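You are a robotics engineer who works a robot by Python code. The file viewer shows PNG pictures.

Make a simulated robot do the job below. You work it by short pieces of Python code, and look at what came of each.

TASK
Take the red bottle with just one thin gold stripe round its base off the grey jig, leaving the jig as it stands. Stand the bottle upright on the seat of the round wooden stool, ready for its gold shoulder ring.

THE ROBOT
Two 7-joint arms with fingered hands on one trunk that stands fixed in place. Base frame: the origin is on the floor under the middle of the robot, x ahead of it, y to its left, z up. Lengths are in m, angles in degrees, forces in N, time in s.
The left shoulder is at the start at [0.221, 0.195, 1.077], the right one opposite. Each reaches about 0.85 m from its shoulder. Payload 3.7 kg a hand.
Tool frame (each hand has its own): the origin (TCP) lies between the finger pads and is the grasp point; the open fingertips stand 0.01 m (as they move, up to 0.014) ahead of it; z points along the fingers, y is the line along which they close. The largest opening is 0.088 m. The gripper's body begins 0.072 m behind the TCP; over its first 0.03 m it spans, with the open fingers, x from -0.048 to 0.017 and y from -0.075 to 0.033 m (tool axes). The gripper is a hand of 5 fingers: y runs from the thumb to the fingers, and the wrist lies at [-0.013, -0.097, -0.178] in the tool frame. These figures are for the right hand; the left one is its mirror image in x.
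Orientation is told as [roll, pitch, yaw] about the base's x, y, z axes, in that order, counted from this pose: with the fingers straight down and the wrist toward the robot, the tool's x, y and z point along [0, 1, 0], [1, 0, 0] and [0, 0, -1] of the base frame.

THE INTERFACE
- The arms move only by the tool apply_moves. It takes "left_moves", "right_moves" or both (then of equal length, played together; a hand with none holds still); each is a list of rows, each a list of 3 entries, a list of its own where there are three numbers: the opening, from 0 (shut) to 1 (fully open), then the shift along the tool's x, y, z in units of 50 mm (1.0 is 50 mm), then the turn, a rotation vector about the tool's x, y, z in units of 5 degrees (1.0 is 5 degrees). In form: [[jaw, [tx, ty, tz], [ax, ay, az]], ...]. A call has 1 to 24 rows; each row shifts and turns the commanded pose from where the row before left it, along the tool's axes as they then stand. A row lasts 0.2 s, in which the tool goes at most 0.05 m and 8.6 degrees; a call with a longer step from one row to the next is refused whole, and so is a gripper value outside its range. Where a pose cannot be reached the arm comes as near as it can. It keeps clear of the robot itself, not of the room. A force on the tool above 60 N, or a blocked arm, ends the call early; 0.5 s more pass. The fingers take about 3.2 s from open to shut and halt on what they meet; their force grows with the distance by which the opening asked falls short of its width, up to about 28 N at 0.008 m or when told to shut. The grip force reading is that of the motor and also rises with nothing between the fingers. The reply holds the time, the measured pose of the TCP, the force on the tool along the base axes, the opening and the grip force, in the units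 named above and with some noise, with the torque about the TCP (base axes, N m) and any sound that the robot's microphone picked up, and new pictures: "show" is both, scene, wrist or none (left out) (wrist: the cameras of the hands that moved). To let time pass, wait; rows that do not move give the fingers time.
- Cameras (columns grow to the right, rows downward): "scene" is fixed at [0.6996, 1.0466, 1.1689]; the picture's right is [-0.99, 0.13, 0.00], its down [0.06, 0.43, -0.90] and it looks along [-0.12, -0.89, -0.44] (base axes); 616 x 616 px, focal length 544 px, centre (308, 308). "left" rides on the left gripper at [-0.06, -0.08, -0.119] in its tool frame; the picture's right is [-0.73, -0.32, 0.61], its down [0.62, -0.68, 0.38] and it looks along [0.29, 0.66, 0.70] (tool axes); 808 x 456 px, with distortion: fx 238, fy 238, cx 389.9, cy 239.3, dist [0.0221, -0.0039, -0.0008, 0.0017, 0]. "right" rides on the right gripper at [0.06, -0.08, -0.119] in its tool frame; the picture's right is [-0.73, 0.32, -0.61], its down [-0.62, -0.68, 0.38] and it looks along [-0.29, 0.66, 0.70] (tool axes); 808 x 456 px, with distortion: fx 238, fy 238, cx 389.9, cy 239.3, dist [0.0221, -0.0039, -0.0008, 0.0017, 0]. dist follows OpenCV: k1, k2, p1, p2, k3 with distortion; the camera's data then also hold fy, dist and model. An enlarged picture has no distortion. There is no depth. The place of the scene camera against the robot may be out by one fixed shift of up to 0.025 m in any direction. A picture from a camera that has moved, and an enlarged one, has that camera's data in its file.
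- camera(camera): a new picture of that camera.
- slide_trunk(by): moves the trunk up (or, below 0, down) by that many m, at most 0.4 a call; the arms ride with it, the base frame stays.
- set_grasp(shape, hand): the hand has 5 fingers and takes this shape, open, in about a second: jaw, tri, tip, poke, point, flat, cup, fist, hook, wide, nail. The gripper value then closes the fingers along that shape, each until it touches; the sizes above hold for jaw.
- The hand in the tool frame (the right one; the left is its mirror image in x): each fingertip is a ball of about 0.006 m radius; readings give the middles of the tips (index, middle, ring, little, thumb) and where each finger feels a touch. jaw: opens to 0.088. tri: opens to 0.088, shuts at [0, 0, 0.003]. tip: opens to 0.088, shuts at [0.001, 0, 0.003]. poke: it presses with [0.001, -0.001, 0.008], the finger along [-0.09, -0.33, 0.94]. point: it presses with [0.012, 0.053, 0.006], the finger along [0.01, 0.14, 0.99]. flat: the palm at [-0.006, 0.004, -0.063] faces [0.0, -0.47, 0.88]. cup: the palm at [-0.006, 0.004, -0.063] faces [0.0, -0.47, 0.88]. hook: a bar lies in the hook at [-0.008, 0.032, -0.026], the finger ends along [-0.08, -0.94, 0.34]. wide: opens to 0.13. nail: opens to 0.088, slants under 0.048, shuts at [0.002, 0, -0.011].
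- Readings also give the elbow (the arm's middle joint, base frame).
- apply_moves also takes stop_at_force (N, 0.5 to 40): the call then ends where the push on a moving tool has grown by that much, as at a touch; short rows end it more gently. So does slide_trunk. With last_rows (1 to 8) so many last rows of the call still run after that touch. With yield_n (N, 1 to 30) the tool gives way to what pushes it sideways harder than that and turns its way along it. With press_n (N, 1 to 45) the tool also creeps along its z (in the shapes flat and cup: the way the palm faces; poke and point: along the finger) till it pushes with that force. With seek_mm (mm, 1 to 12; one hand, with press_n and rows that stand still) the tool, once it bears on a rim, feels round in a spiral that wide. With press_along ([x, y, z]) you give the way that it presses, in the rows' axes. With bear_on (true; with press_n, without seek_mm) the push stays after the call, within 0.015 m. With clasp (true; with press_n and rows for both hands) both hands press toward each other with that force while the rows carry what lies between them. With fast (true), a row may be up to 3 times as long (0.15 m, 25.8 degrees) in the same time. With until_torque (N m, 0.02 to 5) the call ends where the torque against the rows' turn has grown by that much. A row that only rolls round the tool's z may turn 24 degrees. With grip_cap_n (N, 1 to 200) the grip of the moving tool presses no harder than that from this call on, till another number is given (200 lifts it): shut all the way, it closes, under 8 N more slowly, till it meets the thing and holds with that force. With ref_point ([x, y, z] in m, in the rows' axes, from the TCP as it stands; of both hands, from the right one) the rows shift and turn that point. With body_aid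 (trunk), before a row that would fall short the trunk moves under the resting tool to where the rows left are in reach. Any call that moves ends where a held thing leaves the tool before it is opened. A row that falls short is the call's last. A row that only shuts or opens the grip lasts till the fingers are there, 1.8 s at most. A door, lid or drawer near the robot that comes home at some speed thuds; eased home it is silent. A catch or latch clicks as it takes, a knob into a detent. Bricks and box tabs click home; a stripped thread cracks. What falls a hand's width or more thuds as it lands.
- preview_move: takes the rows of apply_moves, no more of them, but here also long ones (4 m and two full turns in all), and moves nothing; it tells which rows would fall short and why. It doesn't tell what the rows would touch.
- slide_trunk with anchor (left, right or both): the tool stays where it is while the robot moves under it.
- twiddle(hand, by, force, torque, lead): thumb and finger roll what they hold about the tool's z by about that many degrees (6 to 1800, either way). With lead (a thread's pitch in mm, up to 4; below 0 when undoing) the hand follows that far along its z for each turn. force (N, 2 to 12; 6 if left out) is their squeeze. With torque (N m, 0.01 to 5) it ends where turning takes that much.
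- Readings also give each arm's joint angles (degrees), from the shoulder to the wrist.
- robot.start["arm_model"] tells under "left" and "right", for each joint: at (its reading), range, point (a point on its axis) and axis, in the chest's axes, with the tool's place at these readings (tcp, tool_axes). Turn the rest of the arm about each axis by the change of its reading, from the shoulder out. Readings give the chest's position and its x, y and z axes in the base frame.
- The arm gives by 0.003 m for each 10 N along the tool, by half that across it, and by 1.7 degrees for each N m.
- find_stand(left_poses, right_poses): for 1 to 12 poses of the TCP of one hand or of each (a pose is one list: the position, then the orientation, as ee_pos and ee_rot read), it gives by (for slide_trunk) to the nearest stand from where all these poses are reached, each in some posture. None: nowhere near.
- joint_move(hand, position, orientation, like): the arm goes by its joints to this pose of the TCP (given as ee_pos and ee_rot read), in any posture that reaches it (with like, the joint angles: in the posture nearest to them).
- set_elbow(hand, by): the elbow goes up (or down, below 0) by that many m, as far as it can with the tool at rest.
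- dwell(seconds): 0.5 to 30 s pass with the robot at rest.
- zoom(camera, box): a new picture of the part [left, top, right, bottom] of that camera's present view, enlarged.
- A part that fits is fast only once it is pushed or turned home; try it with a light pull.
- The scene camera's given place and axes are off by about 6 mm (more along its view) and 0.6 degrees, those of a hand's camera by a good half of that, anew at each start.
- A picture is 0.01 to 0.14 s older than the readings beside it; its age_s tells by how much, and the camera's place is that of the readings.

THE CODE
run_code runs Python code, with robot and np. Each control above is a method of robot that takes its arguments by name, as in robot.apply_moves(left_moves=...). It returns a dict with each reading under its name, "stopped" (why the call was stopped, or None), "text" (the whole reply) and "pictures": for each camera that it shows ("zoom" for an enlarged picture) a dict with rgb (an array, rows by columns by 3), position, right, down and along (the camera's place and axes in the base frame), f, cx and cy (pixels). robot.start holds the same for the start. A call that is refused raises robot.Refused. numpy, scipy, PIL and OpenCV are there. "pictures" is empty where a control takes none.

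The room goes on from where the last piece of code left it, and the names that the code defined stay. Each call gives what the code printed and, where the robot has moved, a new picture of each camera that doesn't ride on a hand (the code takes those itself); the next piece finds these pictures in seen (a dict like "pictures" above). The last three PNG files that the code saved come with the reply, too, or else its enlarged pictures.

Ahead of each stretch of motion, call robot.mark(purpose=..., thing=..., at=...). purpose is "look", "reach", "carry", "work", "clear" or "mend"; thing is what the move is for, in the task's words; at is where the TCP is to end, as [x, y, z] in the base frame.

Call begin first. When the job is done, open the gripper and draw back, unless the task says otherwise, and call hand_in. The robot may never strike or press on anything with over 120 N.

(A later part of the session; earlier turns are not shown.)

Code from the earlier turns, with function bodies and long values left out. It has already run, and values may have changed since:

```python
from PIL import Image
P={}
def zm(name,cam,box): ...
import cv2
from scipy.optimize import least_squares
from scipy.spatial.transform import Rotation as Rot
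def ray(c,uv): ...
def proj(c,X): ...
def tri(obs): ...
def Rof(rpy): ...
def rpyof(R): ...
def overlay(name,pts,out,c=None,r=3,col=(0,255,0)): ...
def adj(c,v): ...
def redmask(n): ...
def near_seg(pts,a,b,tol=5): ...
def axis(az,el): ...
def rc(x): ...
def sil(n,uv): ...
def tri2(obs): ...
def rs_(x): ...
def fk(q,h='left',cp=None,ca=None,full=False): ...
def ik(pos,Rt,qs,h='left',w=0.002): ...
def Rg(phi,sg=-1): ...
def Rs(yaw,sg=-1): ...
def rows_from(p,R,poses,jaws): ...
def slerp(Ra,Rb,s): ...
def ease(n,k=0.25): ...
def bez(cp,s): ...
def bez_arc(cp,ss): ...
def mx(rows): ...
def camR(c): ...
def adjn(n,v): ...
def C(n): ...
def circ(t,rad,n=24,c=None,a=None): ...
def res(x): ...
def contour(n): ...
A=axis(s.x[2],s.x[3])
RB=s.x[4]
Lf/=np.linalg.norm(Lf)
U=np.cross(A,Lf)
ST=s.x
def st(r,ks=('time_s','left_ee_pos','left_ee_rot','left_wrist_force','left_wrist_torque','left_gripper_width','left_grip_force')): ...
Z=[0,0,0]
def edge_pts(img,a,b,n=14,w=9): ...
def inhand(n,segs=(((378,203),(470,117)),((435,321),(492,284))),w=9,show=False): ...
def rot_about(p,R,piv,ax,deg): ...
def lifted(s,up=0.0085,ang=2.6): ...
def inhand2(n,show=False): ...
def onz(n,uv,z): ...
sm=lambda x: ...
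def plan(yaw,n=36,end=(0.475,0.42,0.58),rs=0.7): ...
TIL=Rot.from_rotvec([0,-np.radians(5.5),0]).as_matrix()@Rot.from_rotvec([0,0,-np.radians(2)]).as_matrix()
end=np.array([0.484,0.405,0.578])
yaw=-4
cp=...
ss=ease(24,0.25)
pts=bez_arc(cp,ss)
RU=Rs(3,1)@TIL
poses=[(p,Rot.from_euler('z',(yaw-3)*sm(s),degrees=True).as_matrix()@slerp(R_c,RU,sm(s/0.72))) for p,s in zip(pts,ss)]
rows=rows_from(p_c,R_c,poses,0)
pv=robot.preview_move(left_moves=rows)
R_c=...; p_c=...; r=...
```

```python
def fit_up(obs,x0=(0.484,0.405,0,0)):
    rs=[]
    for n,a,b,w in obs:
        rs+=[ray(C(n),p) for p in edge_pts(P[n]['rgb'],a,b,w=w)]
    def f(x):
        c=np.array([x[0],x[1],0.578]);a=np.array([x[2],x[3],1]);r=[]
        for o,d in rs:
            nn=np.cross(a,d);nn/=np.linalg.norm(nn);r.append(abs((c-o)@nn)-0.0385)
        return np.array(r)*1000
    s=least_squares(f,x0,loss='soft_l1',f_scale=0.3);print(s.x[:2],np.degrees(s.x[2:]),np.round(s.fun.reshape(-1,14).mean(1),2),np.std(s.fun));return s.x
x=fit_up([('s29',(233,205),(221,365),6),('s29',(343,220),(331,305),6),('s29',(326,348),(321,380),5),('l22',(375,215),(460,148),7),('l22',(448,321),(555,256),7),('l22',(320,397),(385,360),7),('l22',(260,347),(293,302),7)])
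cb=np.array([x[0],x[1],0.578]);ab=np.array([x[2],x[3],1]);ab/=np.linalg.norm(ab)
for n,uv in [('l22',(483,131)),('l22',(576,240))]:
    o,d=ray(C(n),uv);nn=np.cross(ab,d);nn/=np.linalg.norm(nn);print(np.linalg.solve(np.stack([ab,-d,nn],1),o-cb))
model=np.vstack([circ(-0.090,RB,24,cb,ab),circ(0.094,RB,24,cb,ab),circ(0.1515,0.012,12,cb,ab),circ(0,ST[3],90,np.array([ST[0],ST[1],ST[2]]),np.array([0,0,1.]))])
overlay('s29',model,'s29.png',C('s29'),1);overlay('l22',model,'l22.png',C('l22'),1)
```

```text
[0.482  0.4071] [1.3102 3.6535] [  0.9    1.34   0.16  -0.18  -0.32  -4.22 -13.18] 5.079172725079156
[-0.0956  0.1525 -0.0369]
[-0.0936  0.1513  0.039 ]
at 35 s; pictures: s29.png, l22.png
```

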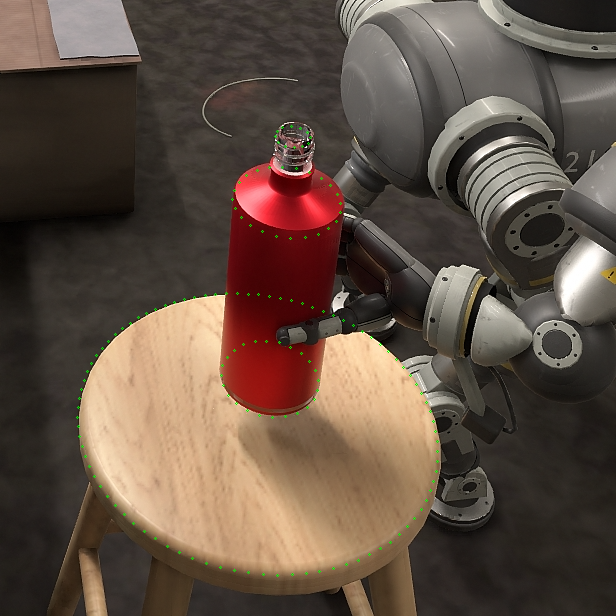

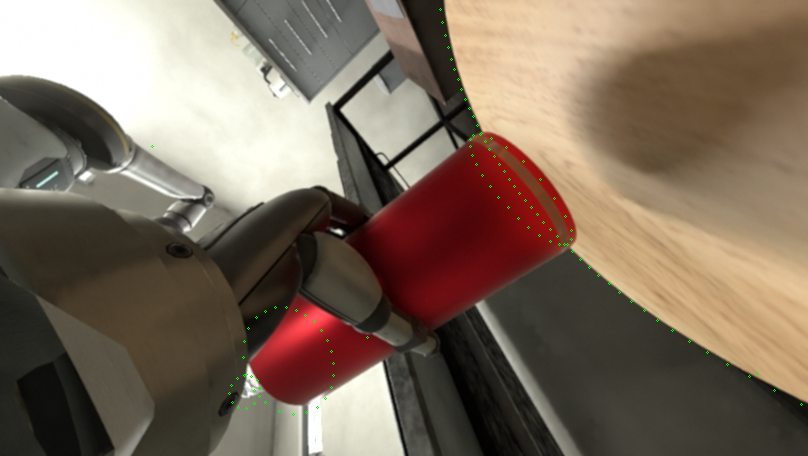

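```python
x=fit_up([('s29',(233,205),(221,365),6),('s29',(343,220),(331,305),6),('s29',(326,348),(321,380),5),('l22',(375,215),(460,148),7),('l22',(448,321),(555,256),7),('l22',(320,397),(385,360),7)])
cb=np.array([x[0],x[1],0.578]);ab=np.array([x[2],x[3],1]);ab/=np.linalg.norm(ab)
print('mouth',onz('s29',(294,134),0.578+0.1515),'shoulder c',onz('s29',(289,196),0.578+0.094))
model=np.vstack([circ(-0.090,RB,24,cb,ab),circ(0.094,RB,24,cb,ab),circ(0.1515,0.012,12,cb,ab)])
overlay('s29',model,'s29.png',C('s29'),1);overlay('l22',model,'l22.png',C('l22'),1)
a=P['l22']['rgb'].copy()
for n,col in(('l18',(0,255,0)),('l19',(0,200,255))):
    cv2.drawContours(a,[contour(n).astype(np.int32)[:,None]],-1,col,1)
Image.fromarray(a[100:430,220:620]).resize((1000,825)).save('cmp.png')
```

```text
[0.4809 0.4055] [0.1014 2.0052] [ 1.61  0.55  0.24 -0.26 -0.25 -0.37] 0.8101431607525544
mouth [0.4836 0.4133 0.7295] shoulder c [0.4808 0.4075 0.672 ]
at 35 s; pictures: s29.png, l22.png, cmp.png
```

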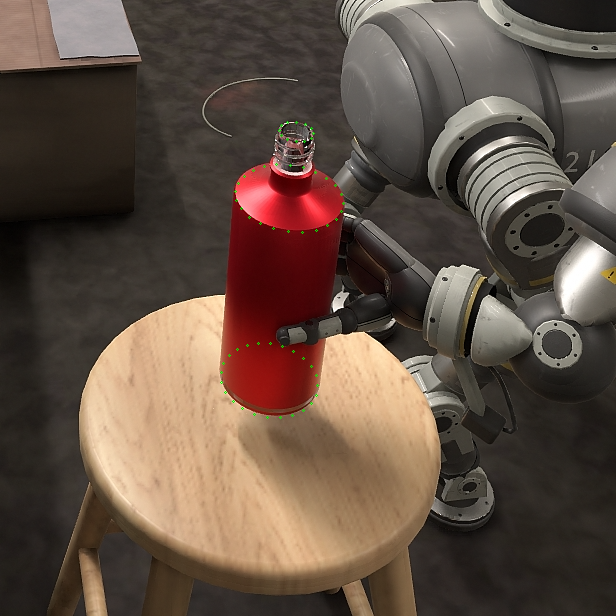

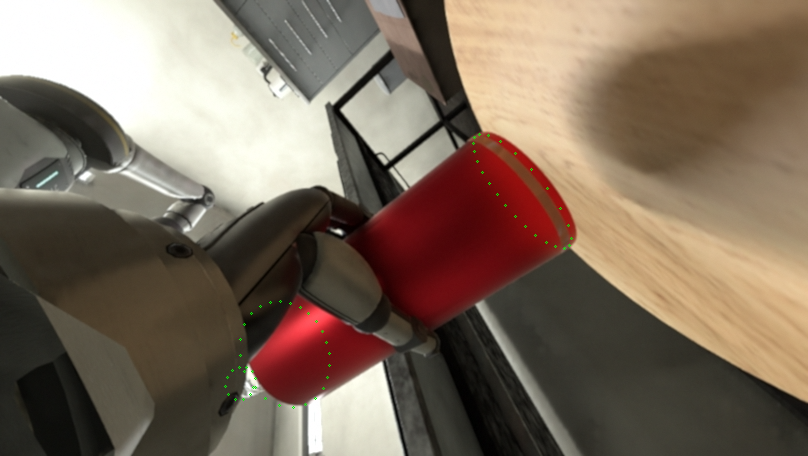

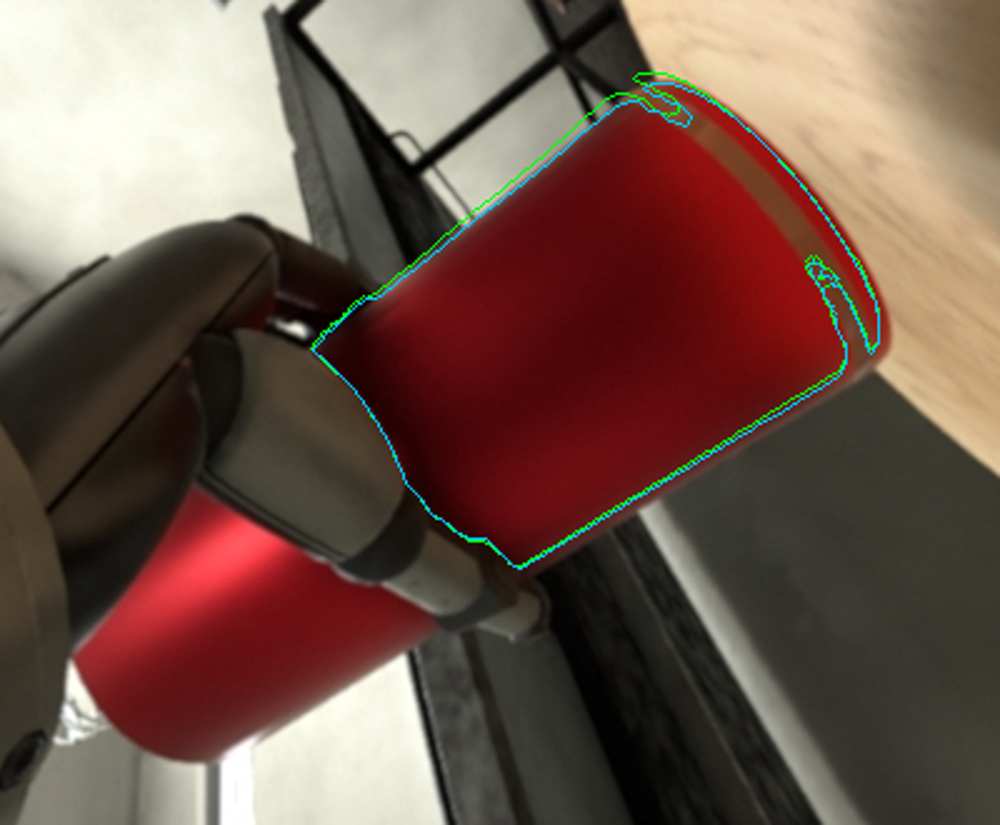

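```python
Rn=Rot.from_rotvec(np.radians([1.9,-0.3,0])).as_matrix()@R_c
dz=list(np.cumsum([0.004,0.006,0.006,0.005,0.004,0.003]+[0.0012]*13))
poses=[(p_c-np.array([0,0,d]),slerp(R_c,Rn,min(1,d/0.025))) for d in dz]
r=robot.apply_moves(left_moves=rows_from(p_c,R_c,poses,0),stop_at_force=4,show='wrist');st(r)
P['l23']=r['pictures']['left'];Image.fromarray(P['l23']['rgb']).save('l23.png')
zm('s30','scene',[260,310,560,610]);zm('l24','left',[440,90,660,280]);
```

```text
stopped: stopped in row 18 (left hand): the force on the tool changed by as much as was asked; the commanded pose now lies on the row's line, as far along as the tool got
time_s: 39.0
left_ee_pos: [0.4844, 0.4051, 0.5408]
left_ee_rot: [84.4, -0.3, -93.9]
left_wrist_force: [-0.5, 0.3, -3.6]
left_wrist_torque: [-0.01, -0.02, 0.03]
left_gripper_width: 0.0789
left_grip_force: 27.6
left_shape: wide
left_fingertips: [[-0.0042, 0.0454, 0.0029], [0.0087, 0.0427, 0.0047], [0.0224, 0.0429, 0.0011], [0.0358, 0.0495, -0.0169], [0.0003, -0.0441, 0.0027]]
left_touch: [[-0.006, 0.0378, -0.0138], [0.0089, 0.0392, 0.0047], [0.0226, 0.0401, -0.0007], -, [-0.0001, -0.0384, -0.0138]]
left_joint angles: [18.1, 38.6, -8.1, 49.8, -18.6, 74.9, -48.0]
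left_elbow: [0.1706, 0.3966, 0.8171]
left joints allow a turn about the tool's z of: [240.0, -20.0]
trunk travel left (down, up): [-0.104, 0.311]
chest position: [0.2045, -0.0008, 1.0884]
stopped in row 18 (left hand): the force on the tool changed by as much as was asked; the commanded pose now lies on the row's line, as far along as the tool got
s30 {'position': array([0.6996, 1.0466, 1.1689]), 'right': array([-0.9917,  0.1284,  0.    ]), 'down': array([ 0.056 ,  0.4321, -0.9001]), 'along': array([-0.1156, -0.8926, -0.4357]), 'f': 1115.9, 'cx': 98.6, 'cy': -4.1, 'age_s': 0.037} (616, 616, 3)
l24 {'position': array([0.3661, 0.4933, 0.492 ]), 'right': array([ 0.5553,  0.2827, -0.7821]), 'down': array([0.4877, 0.6511, 0.5816]), 'along': array([ 0.6736, -0.7044,  0.2237]), 'f': 575.5, 'cx': 26.2, 'cy': 357.0, 'age_s': 0.051} (455, 808, 3)
at 39 s; pictures: scene, l23.png, s30.png, l24.png
```

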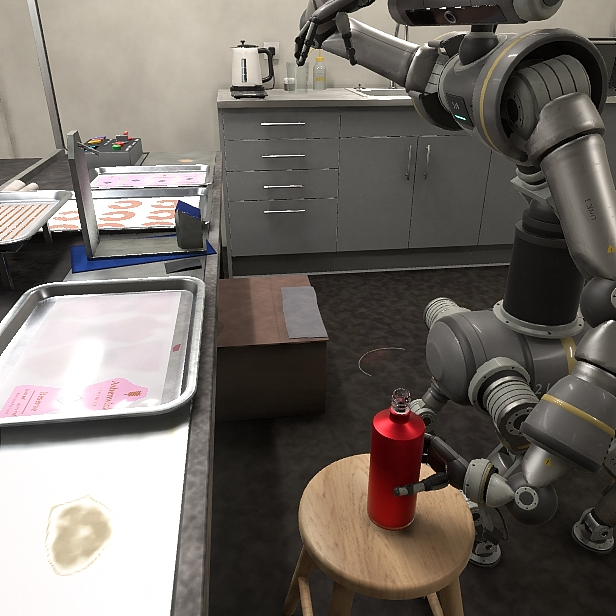

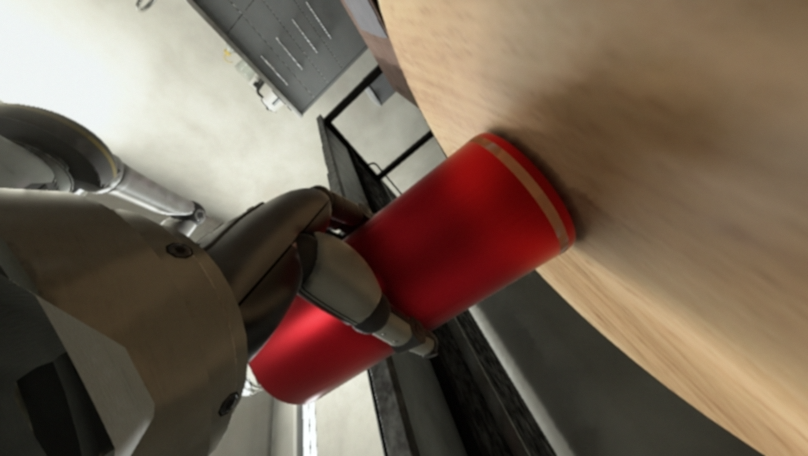

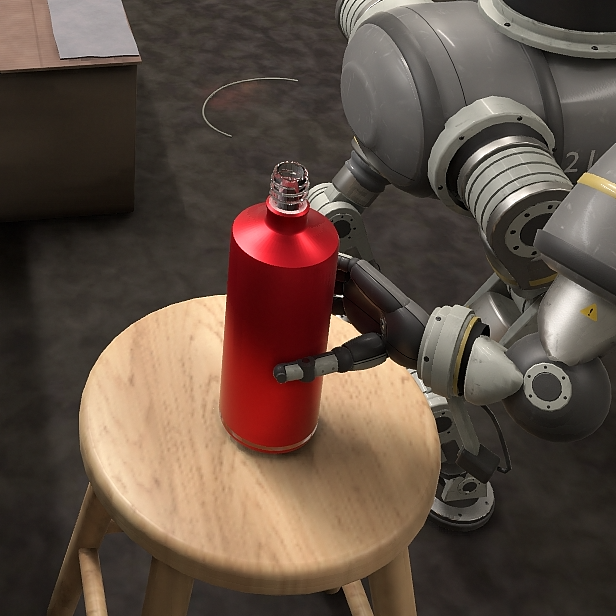

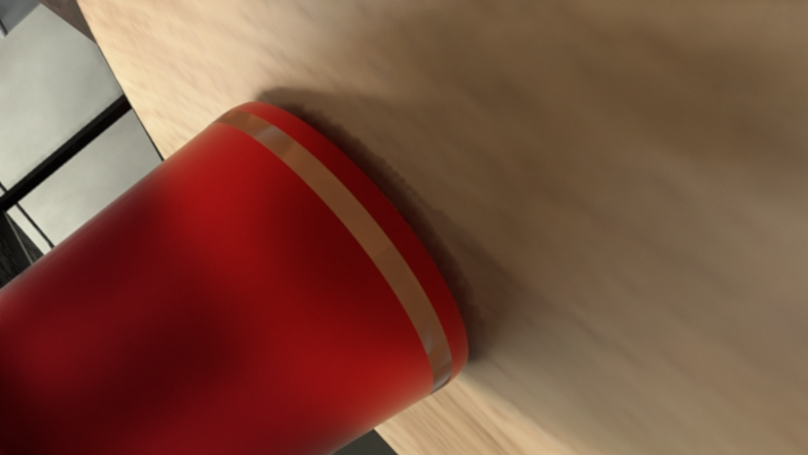

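```python
p_c=np.array(r['left_ee_pos']);R_c=Rn
zt=R_c[:,2];pe=p_c-0.115*zt+np.array([0,0.01,0.06])
robot.mark(purpose='clear',thing='red bottle on the round wooden stool',at=[float(v) for v in pe])
ss=ease(8);pts=bez_arc([p_c,p_c-0.075*zt+np.array([0,0,0.01]),pe],ss)
rows=[[0.85,Z,Z]]+rows_from(p_c,R_c,[(p,R_c) for p in pts],list(0.85+0.15*np.minimum(1,2*ss)))
pv=robot.preview_move(left_moves=rows);print(pv['text'])
if 'every row is in reach' in pv['text']:
    r=robot.apply_moves(left_moves=rows,show='wrist');st(r)
    P['l25']=r['pictures']['left'];Image.fromarray(P['l25']['rgb']).save('l25.png')
    zm('s31','scene',[260,310,560,610]);zm('s32','scene',[50,110,240,300]);
```

```text
every row is in reach
left fingertips at the last pose, as now bent (base frame): [[0.37, 0.376, 0.605], [0.374, 0.379, 0.618], [0.371, 0.379, 0.633], [0.354, 0.374, 0.647], [0.377, 0.466, 0.61]]
stopped: None
time_s: 42.8
left_ee_pos: [0.3712, 0.4203, 0.6087]
left_ee_rot: [84.4, -0.3, -93.9]
left_wrist_force: [-0.1, 0.2, 0.2]
left_wrist_torque: [0.02, 0.01, -0.01]
left_gripper_width: 0.1298
left_grip_force: 0.0
left_shape: wide
left_fingertips: [[-0.005, 0.0712, -0.0129], [0.0085, 0.0708, -0.0104], [0.0234, 0.0707, -0.0137], [0.0382, 0.066, -0.0319], [-0.0004, -0.0713, -0.0132]]
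left_joint angles: [-12.2, 43.6, 5.6, 72.4, -10.8, 74.2, -51.7]
left_elbow: [0.0649, 0.4273, 0.8941]
left joints allow a turn about the tool's z of: [280.0, -360.0]
trunk travel left (down, up): [-0.104, 0.311]
chest position: [0.2042, -0.001, 1.0885]
s31 {'position': array([0.6996, 1.0466, 1.1689]), 'right': array([-0.9917,  0.1284,  0.    ]), 'down': array([ 0.056 ,  0.4321, -0.9001]), 'along': array([-0.1156, -0.8926, -0.4357]), 'f': 1115.9, 'cx': 98.6, 'cy': -4.1, 'age_s': 0.046} (616, 616, 3)
s32 {'position': array([0.6996, 1.0466, 1.1689]), 'right': array([-0.9917,  0.1284,  0.    ]), 'down': array([ 0.056 ,  0.4321, -0.9001]), 'along': array([-0.1156, -0.8926, -0.4357]), 'f': 1762.0, 'cx': 836.5, 'cy': 641.9, 'age_s': 0.046} (616, 616, 3)
at 43 s; pictures: scene, l25.png, s31.png, s32.png
```

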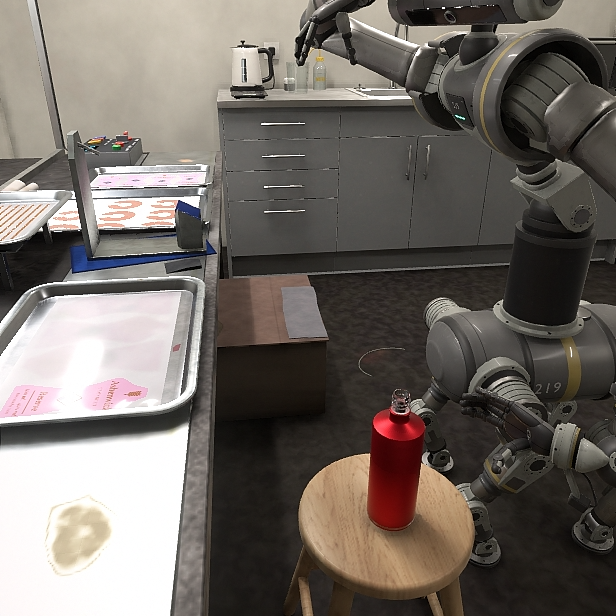

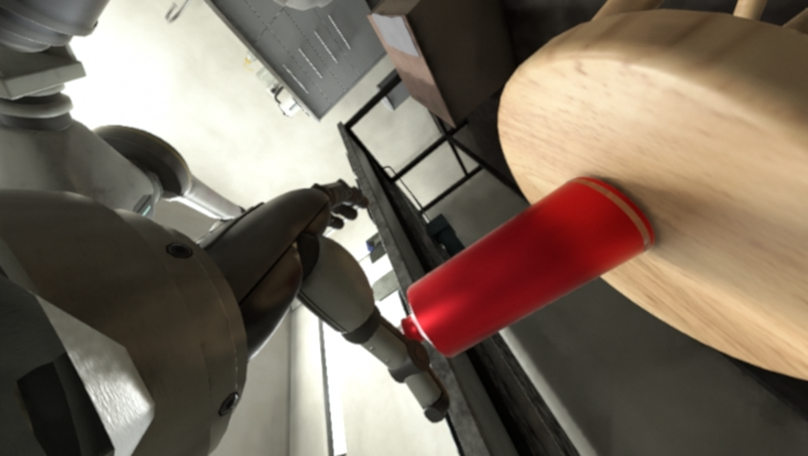

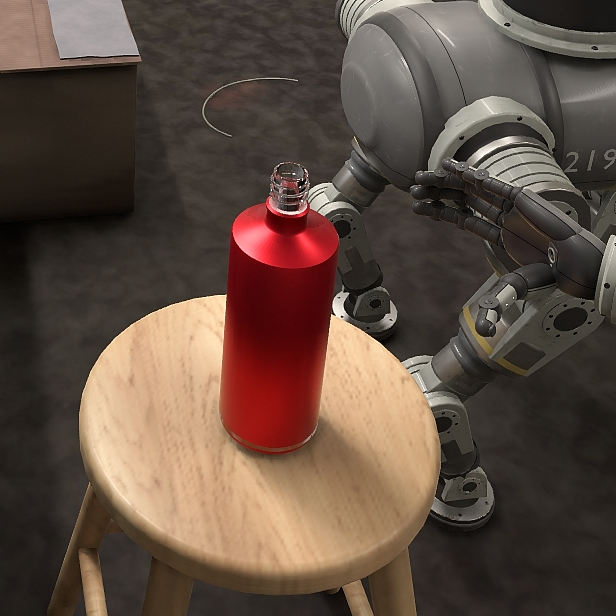

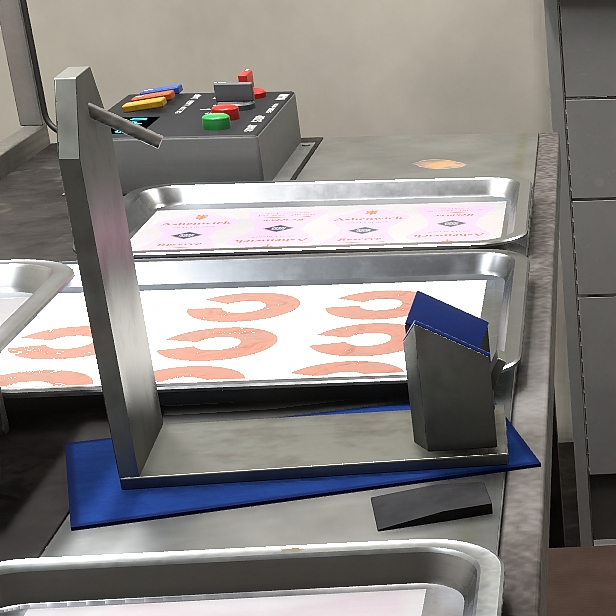

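Request:
hand_in()

```text
Handed in.
```

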